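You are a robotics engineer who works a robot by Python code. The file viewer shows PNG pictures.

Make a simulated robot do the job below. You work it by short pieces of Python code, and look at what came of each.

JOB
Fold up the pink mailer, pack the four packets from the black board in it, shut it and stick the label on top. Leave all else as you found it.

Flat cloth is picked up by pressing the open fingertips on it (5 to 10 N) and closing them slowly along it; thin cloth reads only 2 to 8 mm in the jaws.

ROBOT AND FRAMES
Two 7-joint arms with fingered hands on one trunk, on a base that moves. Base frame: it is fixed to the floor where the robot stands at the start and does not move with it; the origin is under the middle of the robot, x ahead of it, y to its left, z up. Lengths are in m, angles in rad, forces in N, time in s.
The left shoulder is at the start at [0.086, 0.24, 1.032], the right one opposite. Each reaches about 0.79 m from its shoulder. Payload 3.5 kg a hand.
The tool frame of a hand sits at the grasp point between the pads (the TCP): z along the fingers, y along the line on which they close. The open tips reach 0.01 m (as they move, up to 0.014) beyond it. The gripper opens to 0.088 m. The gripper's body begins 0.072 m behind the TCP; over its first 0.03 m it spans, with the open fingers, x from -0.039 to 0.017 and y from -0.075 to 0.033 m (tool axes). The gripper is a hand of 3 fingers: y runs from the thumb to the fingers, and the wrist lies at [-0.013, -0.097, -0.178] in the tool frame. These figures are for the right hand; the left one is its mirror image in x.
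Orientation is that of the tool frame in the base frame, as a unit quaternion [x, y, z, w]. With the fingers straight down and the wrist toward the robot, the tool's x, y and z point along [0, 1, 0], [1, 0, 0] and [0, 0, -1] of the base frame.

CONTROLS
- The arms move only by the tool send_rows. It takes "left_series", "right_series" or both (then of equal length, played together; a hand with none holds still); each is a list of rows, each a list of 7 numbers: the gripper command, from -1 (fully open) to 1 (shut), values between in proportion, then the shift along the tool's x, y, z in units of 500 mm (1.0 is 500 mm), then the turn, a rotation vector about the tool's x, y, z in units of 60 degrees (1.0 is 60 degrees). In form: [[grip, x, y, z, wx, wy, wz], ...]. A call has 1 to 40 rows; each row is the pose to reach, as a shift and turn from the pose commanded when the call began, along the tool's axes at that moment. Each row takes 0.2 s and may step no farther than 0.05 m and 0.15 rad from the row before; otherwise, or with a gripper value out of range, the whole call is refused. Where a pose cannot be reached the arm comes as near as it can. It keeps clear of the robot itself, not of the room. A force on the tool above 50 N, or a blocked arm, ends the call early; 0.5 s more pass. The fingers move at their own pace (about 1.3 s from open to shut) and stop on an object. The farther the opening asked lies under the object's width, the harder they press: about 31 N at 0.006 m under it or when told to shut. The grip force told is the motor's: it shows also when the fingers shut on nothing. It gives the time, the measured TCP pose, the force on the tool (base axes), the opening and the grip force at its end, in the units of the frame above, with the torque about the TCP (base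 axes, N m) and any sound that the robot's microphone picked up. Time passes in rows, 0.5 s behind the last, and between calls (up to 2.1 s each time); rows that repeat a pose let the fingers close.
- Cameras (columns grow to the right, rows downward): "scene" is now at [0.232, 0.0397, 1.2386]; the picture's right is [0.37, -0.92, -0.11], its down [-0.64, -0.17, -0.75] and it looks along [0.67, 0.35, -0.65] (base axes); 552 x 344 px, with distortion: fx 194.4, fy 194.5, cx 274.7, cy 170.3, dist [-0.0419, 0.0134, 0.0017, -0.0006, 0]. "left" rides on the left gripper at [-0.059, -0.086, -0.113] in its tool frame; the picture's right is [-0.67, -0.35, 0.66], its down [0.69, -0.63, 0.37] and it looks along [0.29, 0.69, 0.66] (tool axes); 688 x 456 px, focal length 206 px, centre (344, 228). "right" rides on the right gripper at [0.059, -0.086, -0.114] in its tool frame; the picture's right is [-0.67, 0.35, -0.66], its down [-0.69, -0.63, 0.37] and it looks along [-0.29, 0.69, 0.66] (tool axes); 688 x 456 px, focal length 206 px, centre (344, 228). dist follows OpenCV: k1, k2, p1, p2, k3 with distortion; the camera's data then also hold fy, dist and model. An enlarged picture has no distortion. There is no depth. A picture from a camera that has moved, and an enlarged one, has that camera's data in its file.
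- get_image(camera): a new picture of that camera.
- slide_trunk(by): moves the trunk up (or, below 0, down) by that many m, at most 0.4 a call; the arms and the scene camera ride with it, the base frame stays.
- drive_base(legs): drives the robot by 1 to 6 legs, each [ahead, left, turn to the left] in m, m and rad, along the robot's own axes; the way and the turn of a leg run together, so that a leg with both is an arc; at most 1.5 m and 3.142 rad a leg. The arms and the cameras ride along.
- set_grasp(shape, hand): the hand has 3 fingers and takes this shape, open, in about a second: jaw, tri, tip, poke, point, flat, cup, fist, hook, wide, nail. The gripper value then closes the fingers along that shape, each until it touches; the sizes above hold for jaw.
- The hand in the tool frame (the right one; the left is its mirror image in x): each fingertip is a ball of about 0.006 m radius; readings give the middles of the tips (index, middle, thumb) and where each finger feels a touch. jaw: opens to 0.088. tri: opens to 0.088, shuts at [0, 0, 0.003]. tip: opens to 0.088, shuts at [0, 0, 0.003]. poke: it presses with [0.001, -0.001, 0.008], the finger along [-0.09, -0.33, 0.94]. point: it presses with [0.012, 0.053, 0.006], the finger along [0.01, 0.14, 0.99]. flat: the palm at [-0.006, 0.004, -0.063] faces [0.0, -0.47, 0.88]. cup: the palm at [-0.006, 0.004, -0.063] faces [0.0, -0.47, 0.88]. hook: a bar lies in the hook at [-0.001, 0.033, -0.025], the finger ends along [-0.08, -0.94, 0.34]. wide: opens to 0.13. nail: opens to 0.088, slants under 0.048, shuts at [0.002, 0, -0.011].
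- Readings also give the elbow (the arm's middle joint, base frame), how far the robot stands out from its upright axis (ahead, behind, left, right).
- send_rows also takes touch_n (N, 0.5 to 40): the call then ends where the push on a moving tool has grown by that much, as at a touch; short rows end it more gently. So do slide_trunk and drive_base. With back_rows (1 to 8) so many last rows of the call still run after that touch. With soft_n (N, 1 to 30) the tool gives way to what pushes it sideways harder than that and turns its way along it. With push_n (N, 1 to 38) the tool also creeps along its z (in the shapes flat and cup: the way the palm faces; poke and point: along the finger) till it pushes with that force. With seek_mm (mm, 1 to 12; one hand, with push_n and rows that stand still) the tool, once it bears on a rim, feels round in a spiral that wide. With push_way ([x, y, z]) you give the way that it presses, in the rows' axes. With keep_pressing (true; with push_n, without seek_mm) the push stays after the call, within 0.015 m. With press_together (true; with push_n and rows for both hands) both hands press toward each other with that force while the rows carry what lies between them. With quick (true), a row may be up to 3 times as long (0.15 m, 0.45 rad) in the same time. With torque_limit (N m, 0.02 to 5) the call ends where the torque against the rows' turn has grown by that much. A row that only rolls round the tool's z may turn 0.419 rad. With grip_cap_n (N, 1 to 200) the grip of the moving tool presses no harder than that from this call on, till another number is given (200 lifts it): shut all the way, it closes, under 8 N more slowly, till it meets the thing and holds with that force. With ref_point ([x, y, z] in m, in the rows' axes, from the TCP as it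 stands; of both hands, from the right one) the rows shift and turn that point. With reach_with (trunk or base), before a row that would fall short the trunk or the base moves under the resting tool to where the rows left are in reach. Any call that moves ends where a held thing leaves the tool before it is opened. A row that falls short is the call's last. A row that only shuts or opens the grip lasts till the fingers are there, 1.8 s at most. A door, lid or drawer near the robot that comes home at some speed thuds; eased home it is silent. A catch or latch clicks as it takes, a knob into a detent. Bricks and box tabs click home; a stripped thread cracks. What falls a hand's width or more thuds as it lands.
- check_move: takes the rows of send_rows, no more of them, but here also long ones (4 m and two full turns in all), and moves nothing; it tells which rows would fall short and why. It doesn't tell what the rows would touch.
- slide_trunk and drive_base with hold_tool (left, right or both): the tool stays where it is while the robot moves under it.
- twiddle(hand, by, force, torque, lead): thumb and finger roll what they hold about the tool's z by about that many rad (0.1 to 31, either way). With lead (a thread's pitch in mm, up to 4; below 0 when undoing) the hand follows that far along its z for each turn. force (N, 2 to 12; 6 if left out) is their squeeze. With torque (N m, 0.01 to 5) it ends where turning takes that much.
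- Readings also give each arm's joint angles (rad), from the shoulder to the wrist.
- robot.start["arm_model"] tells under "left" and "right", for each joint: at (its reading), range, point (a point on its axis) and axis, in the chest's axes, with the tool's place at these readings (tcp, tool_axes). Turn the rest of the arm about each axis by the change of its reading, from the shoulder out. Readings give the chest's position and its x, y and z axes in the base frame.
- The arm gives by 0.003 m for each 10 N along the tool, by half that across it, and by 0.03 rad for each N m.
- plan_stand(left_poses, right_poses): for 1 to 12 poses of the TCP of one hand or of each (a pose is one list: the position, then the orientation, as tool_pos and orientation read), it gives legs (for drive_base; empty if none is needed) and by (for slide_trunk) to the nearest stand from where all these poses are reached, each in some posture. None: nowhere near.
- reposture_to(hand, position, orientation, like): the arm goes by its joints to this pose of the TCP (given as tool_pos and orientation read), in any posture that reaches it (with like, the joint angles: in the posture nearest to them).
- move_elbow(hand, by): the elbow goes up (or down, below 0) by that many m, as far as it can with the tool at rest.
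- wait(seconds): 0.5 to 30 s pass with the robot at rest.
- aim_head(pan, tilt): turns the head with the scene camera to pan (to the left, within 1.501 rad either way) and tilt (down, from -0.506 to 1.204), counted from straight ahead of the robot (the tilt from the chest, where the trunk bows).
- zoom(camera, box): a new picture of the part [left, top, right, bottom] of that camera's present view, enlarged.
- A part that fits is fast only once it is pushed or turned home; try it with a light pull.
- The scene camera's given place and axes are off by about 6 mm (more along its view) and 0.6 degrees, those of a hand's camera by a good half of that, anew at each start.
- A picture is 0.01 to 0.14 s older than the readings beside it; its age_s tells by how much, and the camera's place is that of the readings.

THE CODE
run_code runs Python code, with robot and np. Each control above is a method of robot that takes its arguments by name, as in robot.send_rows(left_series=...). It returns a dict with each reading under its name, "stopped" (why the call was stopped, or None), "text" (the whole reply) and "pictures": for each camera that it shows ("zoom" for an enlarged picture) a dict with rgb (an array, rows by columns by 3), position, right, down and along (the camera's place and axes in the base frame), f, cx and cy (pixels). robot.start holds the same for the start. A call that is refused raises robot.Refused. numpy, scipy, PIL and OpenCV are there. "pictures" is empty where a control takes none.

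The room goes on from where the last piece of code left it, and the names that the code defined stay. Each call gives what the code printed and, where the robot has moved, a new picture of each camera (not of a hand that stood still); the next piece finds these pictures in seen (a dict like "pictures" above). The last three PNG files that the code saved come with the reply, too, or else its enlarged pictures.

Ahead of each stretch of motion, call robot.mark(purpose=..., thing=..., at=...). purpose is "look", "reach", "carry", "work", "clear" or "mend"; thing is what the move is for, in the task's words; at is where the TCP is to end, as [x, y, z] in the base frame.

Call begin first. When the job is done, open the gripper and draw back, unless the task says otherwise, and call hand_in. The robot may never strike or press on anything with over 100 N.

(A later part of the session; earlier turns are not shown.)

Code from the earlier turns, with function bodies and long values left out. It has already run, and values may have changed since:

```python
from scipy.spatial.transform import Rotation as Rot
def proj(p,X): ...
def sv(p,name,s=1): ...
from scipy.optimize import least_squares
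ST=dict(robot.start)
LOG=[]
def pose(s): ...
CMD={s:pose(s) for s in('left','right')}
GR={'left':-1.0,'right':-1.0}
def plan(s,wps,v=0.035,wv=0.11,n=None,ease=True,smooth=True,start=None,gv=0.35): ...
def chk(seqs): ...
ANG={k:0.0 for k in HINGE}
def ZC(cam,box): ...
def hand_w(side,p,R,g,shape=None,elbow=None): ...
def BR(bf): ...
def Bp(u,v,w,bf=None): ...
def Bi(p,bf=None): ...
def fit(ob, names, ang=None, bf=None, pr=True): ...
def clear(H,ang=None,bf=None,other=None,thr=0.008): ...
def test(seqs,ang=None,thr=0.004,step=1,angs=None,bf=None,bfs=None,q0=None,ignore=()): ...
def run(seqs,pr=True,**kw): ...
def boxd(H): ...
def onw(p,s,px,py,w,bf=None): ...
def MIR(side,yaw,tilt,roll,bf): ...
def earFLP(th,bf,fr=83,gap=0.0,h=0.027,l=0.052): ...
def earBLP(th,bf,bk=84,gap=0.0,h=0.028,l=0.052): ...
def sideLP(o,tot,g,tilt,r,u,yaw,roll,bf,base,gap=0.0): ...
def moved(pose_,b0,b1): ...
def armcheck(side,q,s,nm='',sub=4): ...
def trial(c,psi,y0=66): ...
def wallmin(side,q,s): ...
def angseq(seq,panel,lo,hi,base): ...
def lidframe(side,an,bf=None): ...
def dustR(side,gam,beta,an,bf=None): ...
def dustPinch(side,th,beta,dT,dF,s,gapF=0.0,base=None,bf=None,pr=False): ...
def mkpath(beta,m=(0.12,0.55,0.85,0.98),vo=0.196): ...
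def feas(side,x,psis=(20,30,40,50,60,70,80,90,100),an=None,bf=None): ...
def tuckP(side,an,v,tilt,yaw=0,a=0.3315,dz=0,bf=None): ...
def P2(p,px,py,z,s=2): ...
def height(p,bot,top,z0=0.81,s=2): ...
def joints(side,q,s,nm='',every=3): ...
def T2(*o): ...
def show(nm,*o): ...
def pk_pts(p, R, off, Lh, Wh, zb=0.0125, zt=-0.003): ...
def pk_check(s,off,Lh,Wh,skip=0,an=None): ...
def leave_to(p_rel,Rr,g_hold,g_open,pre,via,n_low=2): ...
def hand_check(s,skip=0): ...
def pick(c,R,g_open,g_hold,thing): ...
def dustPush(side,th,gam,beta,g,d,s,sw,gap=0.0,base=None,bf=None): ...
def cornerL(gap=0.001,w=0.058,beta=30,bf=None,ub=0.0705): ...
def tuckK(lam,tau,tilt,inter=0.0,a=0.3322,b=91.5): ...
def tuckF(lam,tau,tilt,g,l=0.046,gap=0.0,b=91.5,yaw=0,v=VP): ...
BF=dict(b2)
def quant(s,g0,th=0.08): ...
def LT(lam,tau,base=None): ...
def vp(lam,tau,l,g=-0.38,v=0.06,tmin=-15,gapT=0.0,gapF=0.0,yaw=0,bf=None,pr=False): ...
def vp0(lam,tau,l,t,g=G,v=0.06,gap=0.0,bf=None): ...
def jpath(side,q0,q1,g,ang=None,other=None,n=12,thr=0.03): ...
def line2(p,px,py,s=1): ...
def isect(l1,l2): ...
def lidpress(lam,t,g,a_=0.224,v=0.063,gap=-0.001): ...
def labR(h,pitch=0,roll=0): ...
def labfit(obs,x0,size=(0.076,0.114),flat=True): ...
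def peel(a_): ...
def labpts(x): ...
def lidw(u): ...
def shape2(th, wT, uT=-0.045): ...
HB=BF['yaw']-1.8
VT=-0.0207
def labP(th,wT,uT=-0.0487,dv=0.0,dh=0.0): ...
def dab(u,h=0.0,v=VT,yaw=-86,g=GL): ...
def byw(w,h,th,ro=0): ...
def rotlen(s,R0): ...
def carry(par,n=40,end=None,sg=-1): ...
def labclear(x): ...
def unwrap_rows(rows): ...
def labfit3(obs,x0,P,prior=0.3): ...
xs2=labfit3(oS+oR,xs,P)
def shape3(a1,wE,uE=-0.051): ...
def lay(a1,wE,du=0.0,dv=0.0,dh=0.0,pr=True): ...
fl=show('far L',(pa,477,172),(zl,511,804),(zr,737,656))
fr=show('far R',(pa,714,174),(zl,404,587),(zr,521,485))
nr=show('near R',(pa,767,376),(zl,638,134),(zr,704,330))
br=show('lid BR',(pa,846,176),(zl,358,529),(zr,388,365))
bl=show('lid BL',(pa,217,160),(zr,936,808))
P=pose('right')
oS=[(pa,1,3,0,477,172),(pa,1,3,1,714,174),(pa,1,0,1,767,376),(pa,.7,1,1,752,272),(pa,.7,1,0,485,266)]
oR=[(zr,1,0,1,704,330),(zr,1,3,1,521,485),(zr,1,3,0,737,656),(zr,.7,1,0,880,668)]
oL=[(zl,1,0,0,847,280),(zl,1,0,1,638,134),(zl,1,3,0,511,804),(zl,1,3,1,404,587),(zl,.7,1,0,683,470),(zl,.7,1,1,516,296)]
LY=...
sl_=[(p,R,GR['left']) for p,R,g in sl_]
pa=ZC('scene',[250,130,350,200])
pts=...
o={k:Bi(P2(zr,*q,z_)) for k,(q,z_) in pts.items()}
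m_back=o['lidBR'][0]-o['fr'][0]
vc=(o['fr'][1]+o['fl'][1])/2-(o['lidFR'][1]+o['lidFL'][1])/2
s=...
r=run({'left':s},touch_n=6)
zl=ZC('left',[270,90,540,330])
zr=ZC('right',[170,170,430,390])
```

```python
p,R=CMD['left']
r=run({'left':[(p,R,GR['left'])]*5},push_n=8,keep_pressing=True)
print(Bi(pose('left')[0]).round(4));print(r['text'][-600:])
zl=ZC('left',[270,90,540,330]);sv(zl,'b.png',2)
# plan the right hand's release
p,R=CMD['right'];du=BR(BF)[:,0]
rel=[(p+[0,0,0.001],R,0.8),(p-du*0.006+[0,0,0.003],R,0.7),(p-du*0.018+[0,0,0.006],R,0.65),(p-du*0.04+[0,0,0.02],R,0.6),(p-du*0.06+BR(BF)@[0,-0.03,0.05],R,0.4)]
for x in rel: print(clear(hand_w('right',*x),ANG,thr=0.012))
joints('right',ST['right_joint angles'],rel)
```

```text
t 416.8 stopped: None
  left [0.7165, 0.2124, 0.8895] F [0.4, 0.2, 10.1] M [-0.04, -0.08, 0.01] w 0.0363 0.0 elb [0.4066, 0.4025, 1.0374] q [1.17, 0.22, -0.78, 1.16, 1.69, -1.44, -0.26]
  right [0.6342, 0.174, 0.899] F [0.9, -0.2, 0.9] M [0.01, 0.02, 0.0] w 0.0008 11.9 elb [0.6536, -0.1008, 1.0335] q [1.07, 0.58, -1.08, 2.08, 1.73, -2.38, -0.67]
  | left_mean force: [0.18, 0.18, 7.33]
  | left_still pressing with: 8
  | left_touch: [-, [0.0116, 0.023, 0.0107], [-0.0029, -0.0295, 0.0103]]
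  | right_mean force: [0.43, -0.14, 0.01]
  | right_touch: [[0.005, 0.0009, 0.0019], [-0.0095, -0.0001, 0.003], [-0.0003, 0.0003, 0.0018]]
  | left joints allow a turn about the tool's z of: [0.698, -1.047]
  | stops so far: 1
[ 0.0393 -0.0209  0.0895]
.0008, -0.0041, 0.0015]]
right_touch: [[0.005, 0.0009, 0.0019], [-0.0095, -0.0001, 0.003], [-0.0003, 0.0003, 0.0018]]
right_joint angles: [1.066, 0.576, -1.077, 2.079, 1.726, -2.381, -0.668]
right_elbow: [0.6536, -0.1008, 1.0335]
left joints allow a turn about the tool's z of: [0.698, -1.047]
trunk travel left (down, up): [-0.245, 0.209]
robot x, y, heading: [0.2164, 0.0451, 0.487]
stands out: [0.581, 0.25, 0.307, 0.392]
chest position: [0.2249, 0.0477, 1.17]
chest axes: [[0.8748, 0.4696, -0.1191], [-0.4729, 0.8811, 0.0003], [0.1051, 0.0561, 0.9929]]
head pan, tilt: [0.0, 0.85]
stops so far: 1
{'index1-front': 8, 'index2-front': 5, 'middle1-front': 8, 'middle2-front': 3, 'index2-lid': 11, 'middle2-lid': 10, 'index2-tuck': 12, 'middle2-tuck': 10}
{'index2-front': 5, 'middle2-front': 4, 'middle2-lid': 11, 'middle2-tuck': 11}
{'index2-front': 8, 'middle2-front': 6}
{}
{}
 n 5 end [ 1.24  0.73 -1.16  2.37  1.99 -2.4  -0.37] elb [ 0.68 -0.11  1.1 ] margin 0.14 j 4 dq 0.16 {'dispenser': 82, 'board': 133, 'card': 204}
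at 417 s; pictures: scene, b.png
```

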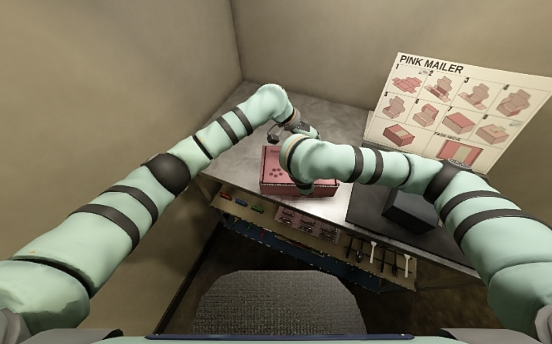

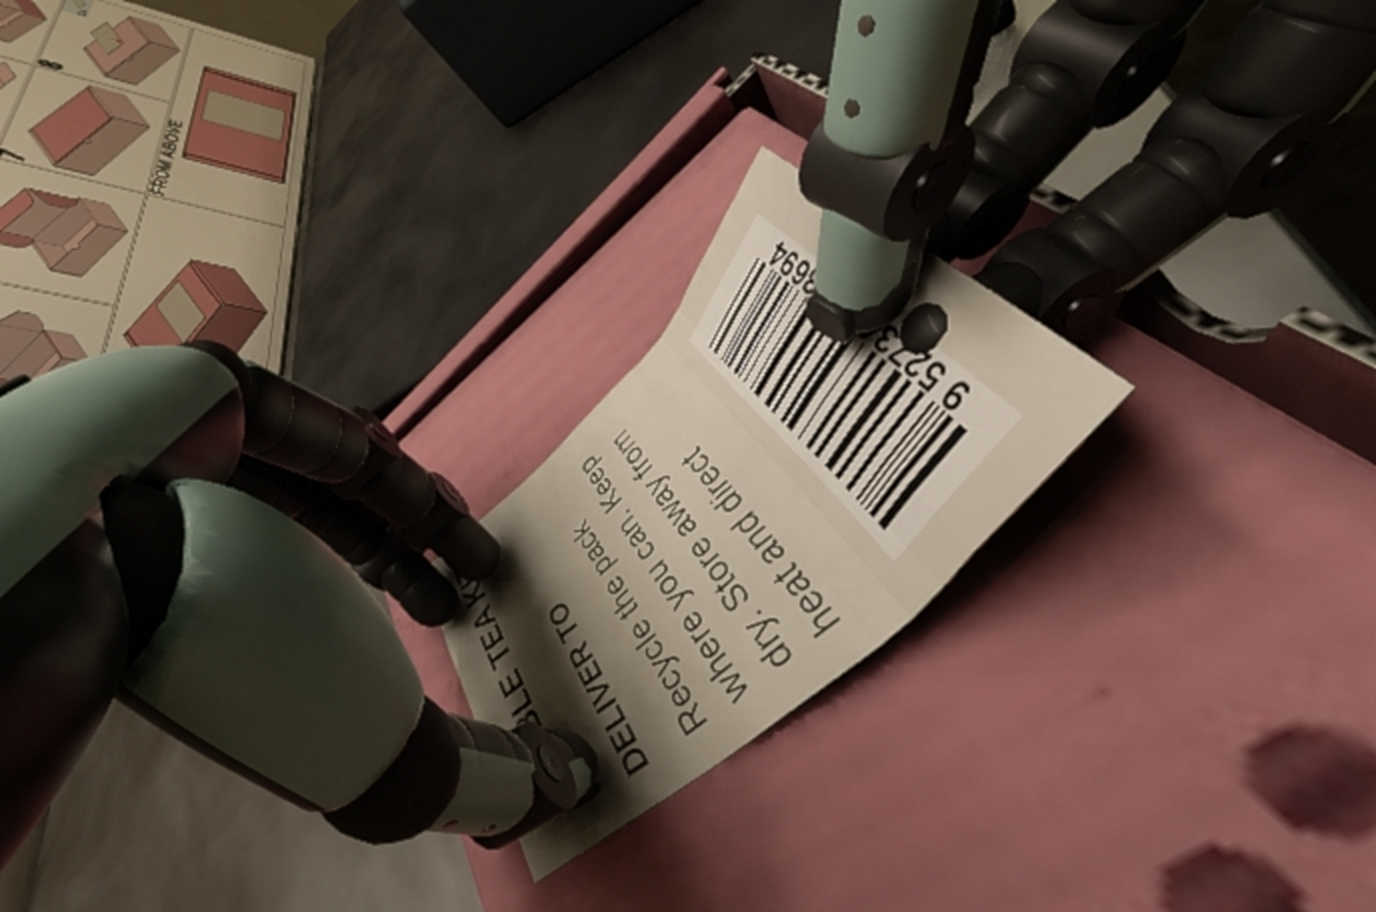

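```python
p,R=CMD['right']
rel=[(p+[0,0,0.002],R,0.8),(p-du*0.001+[0,0,0.004],R,0.68),(p-du*0.003+[0,0,0.005],R,0.68),(p-du*0.008+[0,0,0.006],R,0.68),(p-du*0.015+[0,0,0.008],R,0.68),(p-du*0.024+[0,0,0.012],R,0.68)]
out=plan('right',[(p-du*0.04+BR(BF)@[0,-0.025,0.04],R,0.68),(Bp(-0.085,-0.13,0.175),labR(HB+8,40),0.0),(np.array([0.70,0.0,1.0]),labR(HB+12,36),-0.6)],start=rel[-1][:2],v=0.025,wv=0.08)
out=[(a_,b_,0.68 if i<3 else max(-0.7,0.68-0.2*(i-2))) for i,(a_,b_,g) in enumerate(out)]
s=rel+out
Q=test({'right':s},ang=ANG,thr=0.012);joints('right',ST['right_joint angles'],s)
r=chk({'right':s});assert 'every row' in r['text']
print([round(x[2],2) for x in s])
```

```text
near: {'r:index1-front': (9, 0), 'r:index2-front': (6, 0), 'r:middle1-front': (9, 0), 'r:middle2-front': (4, 0), 'r:middle2-lid': (11, 0), 'r:middle2-tuck': (11, 0)}
  right n 17 end q [ 0.62  1.2  -0.29  2.43  2.06 -2.21 -1.4 ] elbow [ 0.62 -0.31  1.09] limit margin 0.06 j 4 max dq 0.15 elb zmin 1.04
 n 17 end [ 0.63  1.2  -0.3   2.42  2.05 -2.21 -1.4 ] elb [ 0.62 -0.31  1.08] margin 0.07 j 4 dq 0.15 {'dispenser': 83, 'board': 121, 'card': 207}
check: 17 every row is in reach
right fingertips at the last pose, as now bent (base frame): [[0.702, -0.005, 0.995], [0.694, 0.007, 0.994], [0.702, 0.001, 1.002]]
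[0.8, 0.68, 0.68, 0.68, 0.68, 0.68, 0.68, 0.68, 0.68, 0.48, 0.28, 0.08, -0.12, -0.32, -0.52, -0.7, -0.7]
at 417 s; pictures: scene
```

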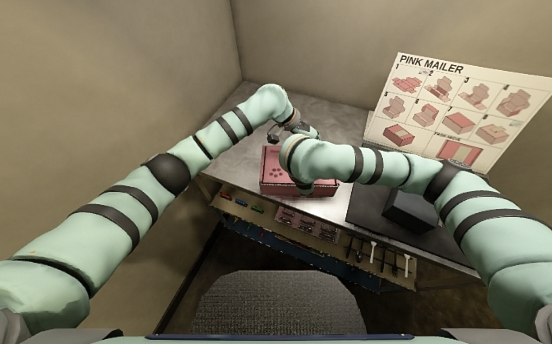

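```python
robot.mark(purpose='clear',thing='label',at=[float(x) for x in out[-1][0]])
r=run({'right':rel})
print([l for l in r['text'].split('\n') if 'fingertips' in l])
zl=ZC('left',[270,90,560,330]);zr=ZC('right',[150,170,430,410])
sv(zl,'b.png',2);sv(zr,'z.png',2)
```

```text
t 418.7 stopped: None
  left [0.7141, 0.2133, 0.8899] F [-1.6, -1.0, 7.7] M [0.01, -0.02, -0.04] w 0.0366 0.1 elb [0.4066, 0.4025, 1.0374] q [1.17, 0.22, -0.78, 1.16, 1.69, -1.44, -0.25]
  right [0.6121, 0.1639, 0.9109] F [0.1, 0.7, -0.3] M [0.03, -0.03, 0.02] w 0.015 0.0 elb [0.6608, -0.0951, 1.0542] q [1.13, 0.6, -1.14, 2.17, 1.81, -2.4, -0.53]
  | left_still pressing with: 8
  | left_touch: [-, [0.0117, 0.0245, 0.0096], [-0.0032, -0.0291, 0.0097]]
  | right_touch: [-, [-0.0093, 0.008, 0.0009], -]
  | right joints allow a turn about the tool's z of: [2.443, -2.443]
  | stops so far: 1
['left_fingertips: [[-0.0046, 0.0238, 0.0028], [0.0095, 0.0249, 0.0032], [0.0001, -0.0253, 0.0028]]', 'right_fingertips: [[0.0051, 0.0133, 0.0033], [-0.009, 0.0131, 0.0028], [-0.0003, -0.0143, 0.0013]]']
at 419 s; pictures: scene, right, b.png, z.png
```

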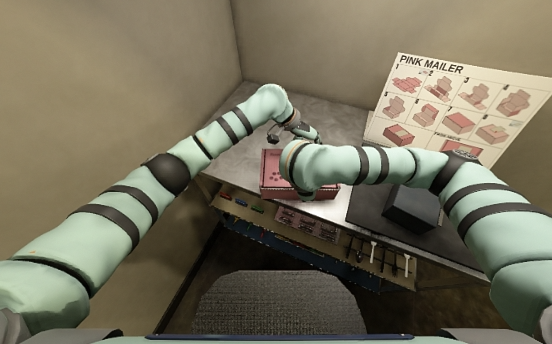

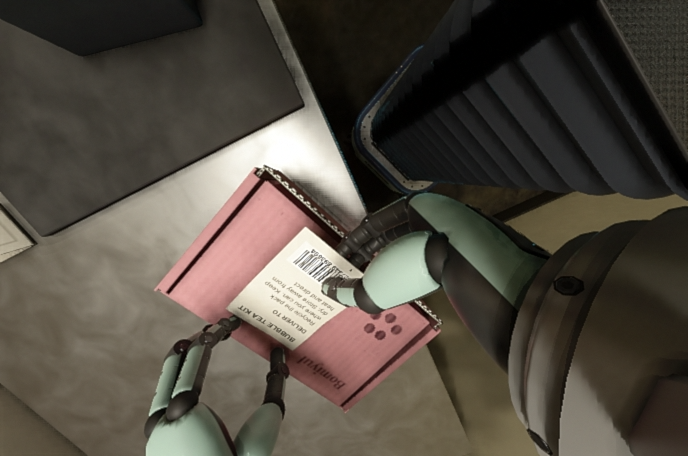

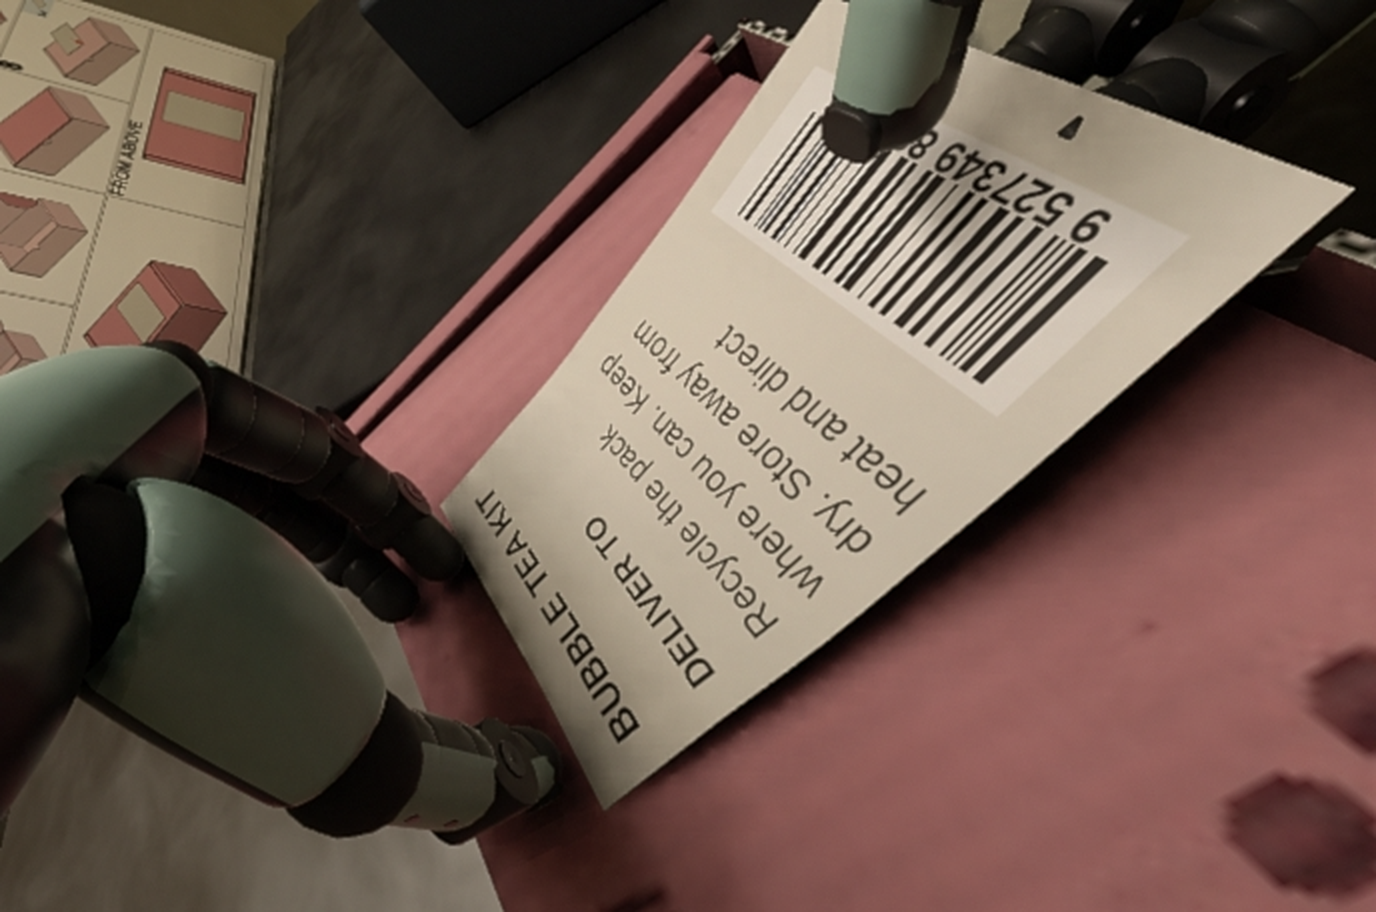

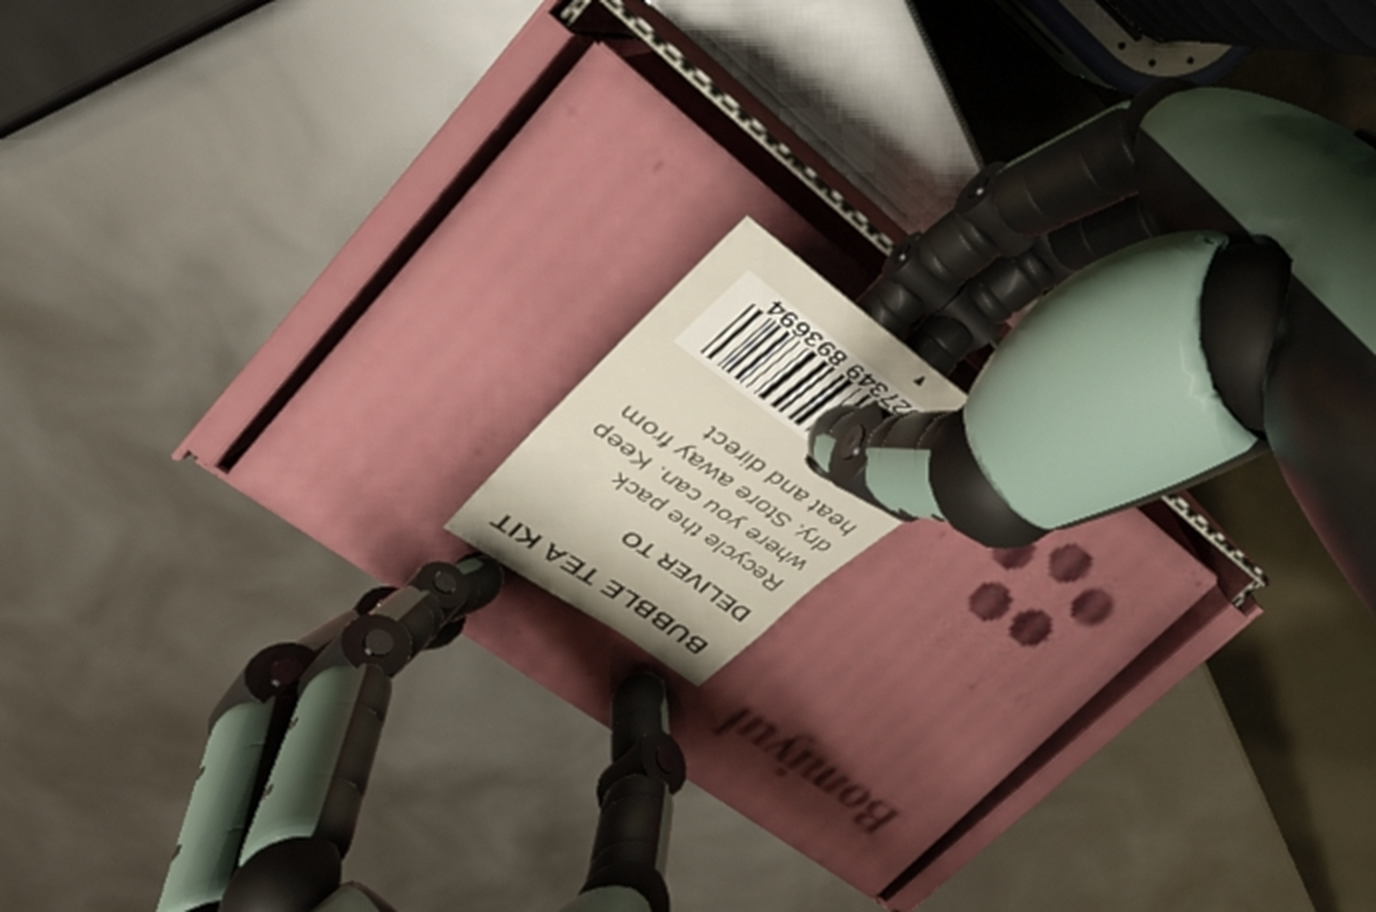

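```python
print(LOG[-1]['text'])
z1=ZC('left',[440,50,590,160]);z2=ZC('right',[295,215,385,295]);pa=ZC('scene',[240,125,360,210])
sv(z1,'b.png',2);sv(z2,'z.png',2);sv(pa,'a.png',2)
pts={'fr':((443,528),.881),'fl':((699,686),.881),'lidBR':((228,473),.8807),'lidFR':((601,41),.8767),'lidFL':((1216,579),.8767),'lidBL':((878,898),.8807)}
for k,(q,z_) in pts.items(): print(k,Bi(P2(zr,*q,z_)).round(4))
print(Bi(show('fl',(zr,699,686),(zl,606,810))).round(4),Bi(show('fr',(zr,443,528),(zl,441,507))).round(4),Bi(show('spot',(zr,920,380),(zl,1072,129))).round(4))
P=pose('right');print(Bi(np.array(ST['right_fingertips'])@P[1].T+P[0]).round(4))
```

```text
time: 418.7
left_tool_pos: [0.7141, 0.2133, 0.8899]
left_orientation: [0.967, 0.254, 0.004, 0.002]
left_force: [-1.6, -1.0, 7.7]
left_still pressing with: 8
left_moment: [0.01, -0.02, -0.04]
left_grip_width: 0.0366
left_gripper_force: 0.1
left_shape: jaw
left_fingertips: [[-0.0046, 0.0238, 0.0028], [0.0095, 0.0249, 0.0032], [0.0001, -0.0253, 0.0028]]
left_touch: [-, [0.0117, 0.0245, 0.0096], [-0.0032, -0.0291, 0.0097]]
left_joint angles: [1.173, 0.223, -0.78, 1.162, 1.691, -1.443, -0.253]
left_elbow: [0.4066, 0.4025, 1.0374]
right_tool_pos: [0.6121, 0.1639, 0.9109]
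right_orientation: [0.75, -0.479, 0.278, -0.362]
right_force: [0.1, 0.7, -0.3]
right_moment: [0.03, -0.03, 0.02]
right_grip_width: 0.015
right_gripper_force: 0.0
right_shape: jaw
right_fingertips: [[0.0051, 0.0133, 0.0033], [-0.009, 0.0131, 0.0028], [-0.0003, -0.0143, 0.0013]]
right_touch: [-, [-0.0093, 0.008, 0.0009], -]
right_joint angles: [1.133, 0.602, -1.136, 2.169, 1.808, -2.395, -0.534]
right_elbow: [0.6608, -0.0951, 1.0542]
right joints allow a turn about the tool's z of: [2.443, -2.443]
trunk travel left (down, up): [-0.245, 0.209]
robot x, y, heading: [0.2164, 0.0451, 0.487]
stands out: [0.58, 0.25, 0.307, 0.392]
chest position: [0.2245, 0.0476, 1.17]
chest axes: [[0.8749, 0.4696, -0.1189], [-0.4729, 0.8811, 0.0002], [0.1048, 0.056, 0.9929]]
head pan, tilt: [0.0, 0.85]
stops so far: 1
fr [ 0.0327 -0.0561  0.081 ]
fl [0.0276 0.0194 0.081 ]
lidBR [ 0.0534 -0.1005  0.0807]
lidFR [-0.0807 -0.1023  0.0767]
lidFL [-0.0841  0.1009  0.0767]
lidBL [0.0504 0.1058 0.0807]
fl [0.6885 0.2426 0.8825] [0.0007, 0.0007]
fr [0.7232 0.176  0.8852] [0.0005, 0.0005]
spot [0.6057 0.1715 0.9044] [0.0011, 0.0011]
[0.0272 0.0185 0.0825] [ 0.0295 -0.0565  0.0852] [-0.0783 -0.0094  0.1044]
[[-0.0812 -0.0247  0.0986]
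 [-0.0808 -0.0106  0.098 ]
 [-0.0663 -0.0184  0.1217]]
at 419 s; pictures: b.png, z.png, a.png
```

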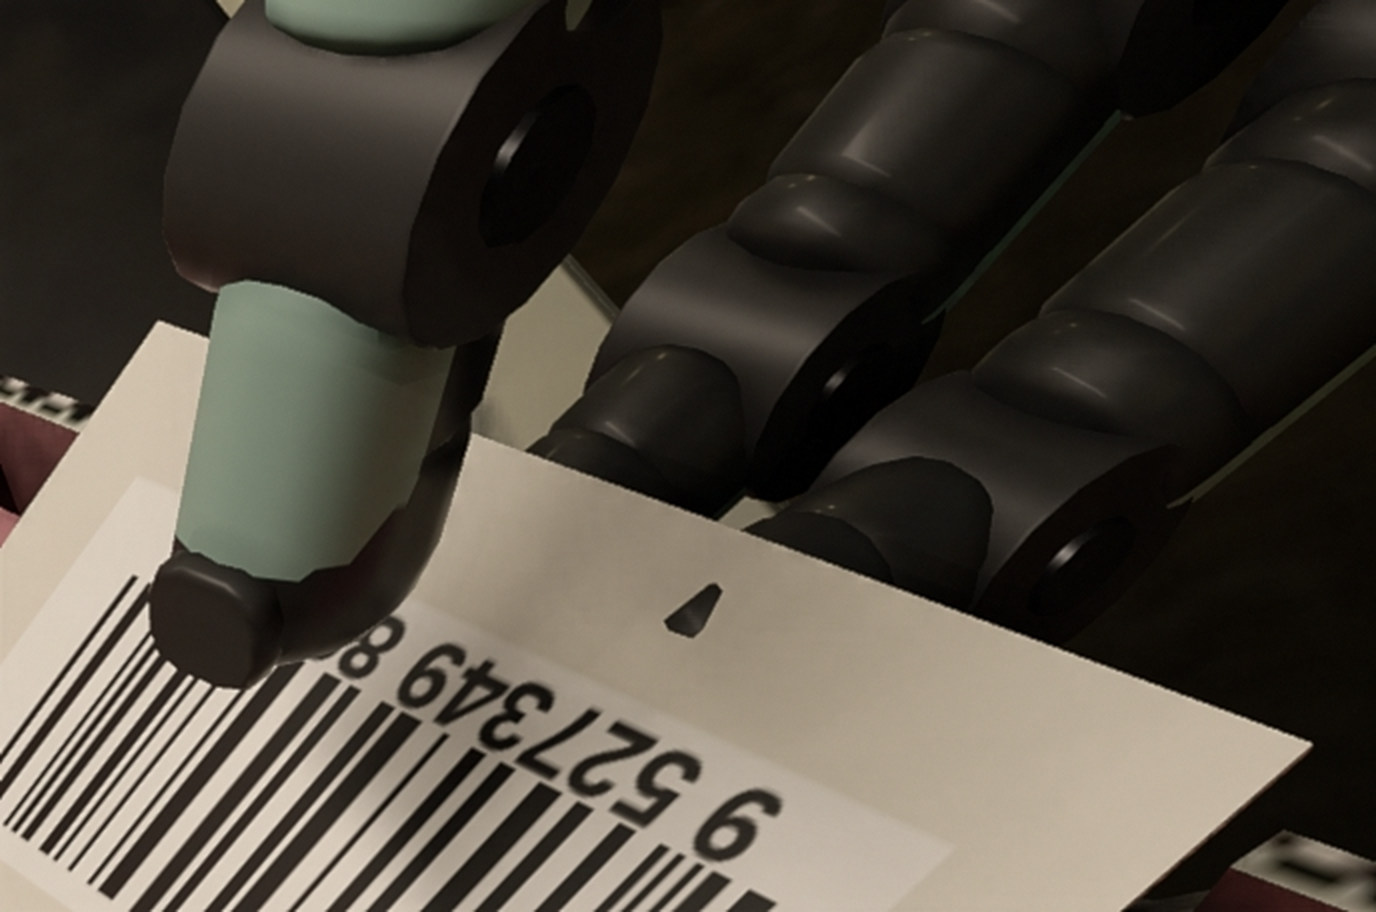

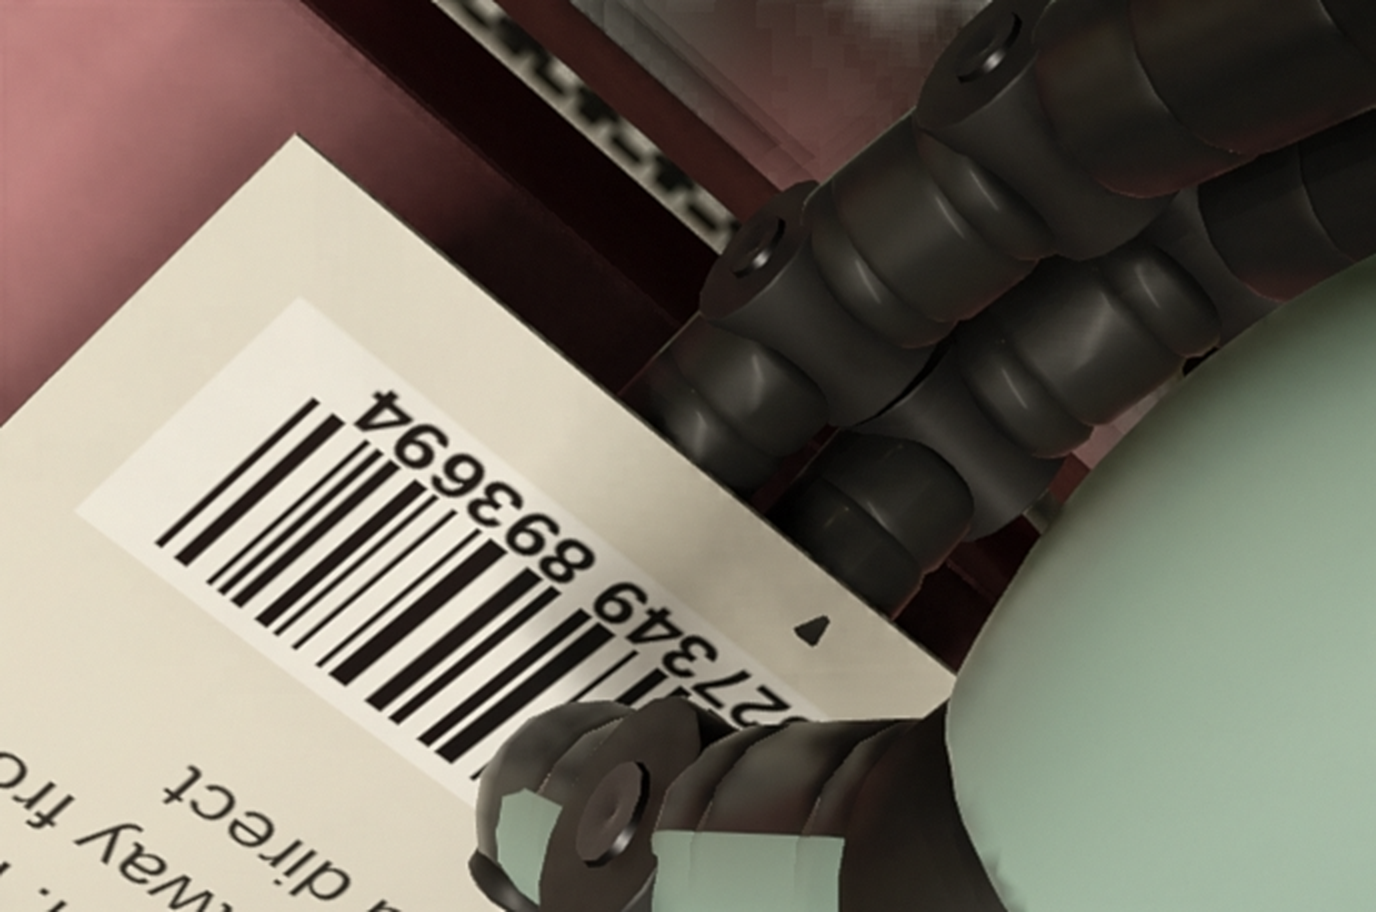

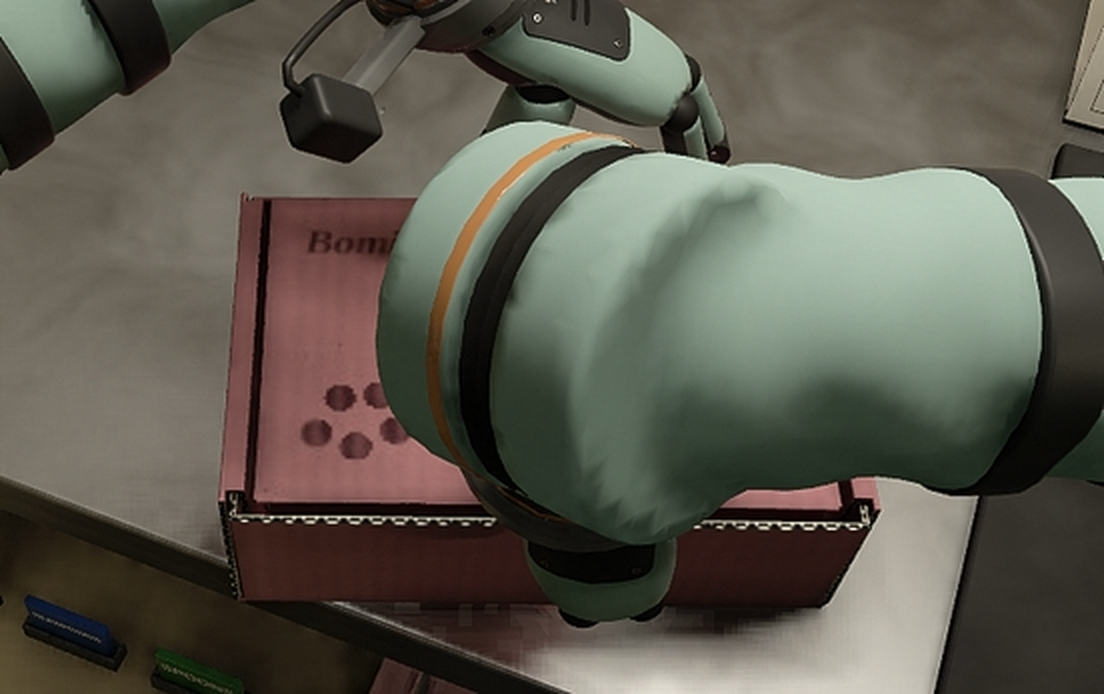

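```python
BF0=dict(BF);BF['c']=Bp(-0.0117,0.001,0);BF['yaw']=BF['yaw']+0.9
ob=[(pa,2,'lid',0.1465,0.1025,0.0,271,200),(pa,2,'lid',0.28,0.1025,0.0,253,503),(pa,2,'lid',0.28,-0.1025,0.0,843,510),(pa,2,'front',-0.069,0.114,0,239,600),(pa,2,'front',-0.069,-0.114,0,821,607),(pa,2,'back',0.1465,0.114,0,243,194)]
fit(ob,['x','y','yaw']);print(BF)
for k,(q,z_) in pts.items(): print(k,Bi(P2(zr,*q,z_)).round(4))
P=pose('right')
oR=[(zr,1,0,1,747,215),(zr,1,3,1,443,528),(zr,1,3,0,699,686)]
oL=[(zl,1,0,0,1355,188),(zl,1,3,0,606,810),(zl,1,3,1,441,507),(z1,1,0,1,158,320),(z1,1,0,0,1312,744)]
def labfit4(obs,x0,P,pri=(-3,-3)):
    def f(x):
        X=labpts(x)@P[1].T+P[0]
        return np.r_[np.concatenate([w*(proj(p,X[k,j])[0]-[(px+.5)/2-.5,(py+.5)/2-.5])/p['f']*np.linalg.norm(X[k,j]-p['position'])*1000 for p,w,k,j,px,py in obs]),0.1*(x[6]-pri[0]),0.1*(x[7]-pri[1])]
    s=least_squares(f,x0,x_scale=[.001]*3+[1]*5);print(s.x.round(4),np.linalg.norm(s.fun.reshape(-1,2),axis=1).round(1));return s.x
for o in(oL,oR+oL):
    x_=labfit4(o,np.r_[0,0.007,-0.005,-4,-20,0,-3,-3],P);L=Bi(labpts(x_)@P[1].T+P[0]);print(L.round(4).tolist())
sp=show('spot',(z2,813,631),(z1,694,611));print(Bi(sp).round(4),(P[1].T@(sp-P[0])).round(4))
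e0=show('nr',(z2,297,134),(z1,158,320));print(Bi(e0).round(4))
```

```text
{} {'c': array([0.6609, 0.2083, 0.8   ]), 'yaw': np.float64(27.1716)} res mm [0.4 1.2 2.2 1.  0.4 2.3]
{'c': array([0.6611, 0.2098, 0.8   ]), 'yaw': np.float64(26.739432999063567)}
fr [ 0.0435 -0.0578  0.081 ]
fl [0.0396 0.0177 0.081 ]
lidBR [ 0.0635 -0.1025  0.0807]
lidFR [-0.0706 -0.1022  0.0767]
lidFL [-0.0708  0.101   0.0767]
lidBL [0.0638 0.1038 0.0807]
[  0.0018   0.007   -0.0014  -4.0789 -20.5056  -2.007   -2.9297  -2.9297] [0.2 0.4 0.2 0.2 0.1 0. ]
[[[-0.0697, 0.0171, 0.1038], [-0.0699, -0.0587, 0.1085]], [[-0.0331, 0.0164, 0.0937], [-0.0332, -0.0594, 0.0984]], [[0.004, 0.0159, 0.0854], [0.0039, -0.06, 0.0901]], [[0.0414, 0.0154, 0.0791], [0.0413, -0.0604, 0.0838]]]
[  0.0013   0.0067  -0.0013  -4.295  -11.3783  -1.4018 -12.5687 -12.5685] [2.2 1.4 1.2 0.7 1.1 0.6 1.  0.9 1.4]
[[[-0.0696, 0.0177, 0.1045], [-0.0694, -0.0582, 0.1082]], [[-0.035, 0.017, 0.0887], [-0.0348, -0.0589, 0.0924]], [[0.0021, 0.0167, 0.0808], [0.0023, -0.0592, 0.0845]], [[0.0401, 0.0168, 0.0811], [0.0403, -0.0591, 0.0848]]]
spot [0.6058 0.1716 0.9047] [0.0011, 0.0011]
[-0.0666 -0.0092  0.1047] [-0.01    0.0061  0.0009]
nr [0.6241 0.1269 0.9088] [0.0012, 0.0012]
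[-0.0704 -0.0575  0.1088]
at 419 s; pictures: none, as the robot has not moved
```

```python
BF['c']=(BF['c']+np.array([0.6609,0.2083,0.8]))/2;BF['yaw']=26.9
p,R=CMD['right'];Pm=pose('right')
def pitchR(R,d): return Rot.from_rotvec(BR(BF)[:,1]*np.radians(d)).as_matrix()@R   # +: nose down
tipw=p+R@[-0.002,0.0131,0.003]
s=[]
for t,g in[(0.3,0.68),(0.55,0.76),(0.8,0.86),(1,1.0),(1,1.0),(1,1.0)]:
    Rk=pitchR(R,-10*t);y=max(0.005,0.0131-(g-0.68)*0.0253);s.append((tipw+BR(BF)@[0.002*t,0,0.005*t]-Rk@[-0.002,y,0.003],Rk,g))
    print(Bi(s[-1][0]).round(4),clear(hand_w('right',*s[-1]),ANG,thr=0.012))
print('pitch',-np.degrees(np.arcsin(s[-1][1][2,2])))
pl_,Rl_=pose('left')[0],CMD['left'][1]
sl_=[(pl_+[0,0,h],Rl_,GR['left']) for h in(0.004,0.012,0.022,0.03,0.034,0.035)]
print(CMD['left'][0].round(4),pl_)
Q=test({'right':s,'left':sl_},ang=ANG,thr=0.004)
```

```text
[-0.063  -0.0178  0.1138] {}
[-0.0641 -0.0178  0.1135] {}
[-0.0653 -0.0179  0.1127] {}
[-0.0668 -0.0179  0.1105] {}
[-0.0668 -0.0179  0.1105] {}
[-0.0668 -0.0179  0.1105] {}
pitch 25.948865864207537
[0.7163 0.2123 0.8844] [0.7141 0.2133 0.8899]
near: {}
  right n 6 end q [ 1.11  0.59 -1.22  2.24  1.64 -2.45 -0.43] elbow [ 0.66 -0.1   1.04] limit margin 0.27 j 4 max dq 0.05 elb zmin 1.04
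  left n 6 end q [ 1.22  0.25 -0.77  1.21  1.74 -1.5  -0.18] elbow [0.41 0.4  1.05] limit margin 0.63 j 2 max dq 0.02 elb zmin 1.04
at 419 s; pictures: none, as the robot has not moved
```

```python
robot.mark(purpose='mend',thing='label',at=[float(x) for x in s[-1][0]])
r=run({'right':s,'left':sl_},grip_cap_n=9)
print([l for l in r['text'].split('\n') if 'right_fingertips' in l])
zl=ZC('left',[300,90,560,330]);zr=ZC('right',[150,170,430,410]);z2=ZC('right',[280,215,385,305])
sv(zl,'b.png',2);sv(zr,'z.png',2);sv(z2,'a.png',2)
```

```text
t 420.4 stopped: None
  left [0.7145, 0.2138, 0.9282] F [-0.2, 0.5, -0.5] M [0.01, -0.02, -0.02] w 0.0389 0.1 elb [0.41, 0.4069, 1.0537] q [1.23, 0.26, -0.77, 1.22, 1.75, -1.51, -0.16]
  right [0.61, 0.1615, 0.9102] F [0.0, -0.4, -0.2] M [-0.02, 0.0, 0.02] w 0.0076 7.4 elb [0.6565, -0.0967, 1.041] q [1.11, 0.59, -1.22, 2.25, 1.63, -2.47, -0.42]
  | right_touch: [[0.0049, 0.0027, 0.002], [-0.0096, 0.0028, 0.0012], [0.0006, 0.0022, 0.0019]]
  | left joints allow a turn about the tool's z of: [0.698, -2.443]
  | right joints allow a turn about the tool's z of: [2.443, -2.094]
  | stops so far: 1
['right_fingertips: [[0.0052, 0.0067, 0.0014], [-0.0087, 0.0081, 0.0018], [0.0019, -0.0024, 0.0014]]']
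at 420 s; pictures: scene, right, left, b.png, z.png, a.png
```

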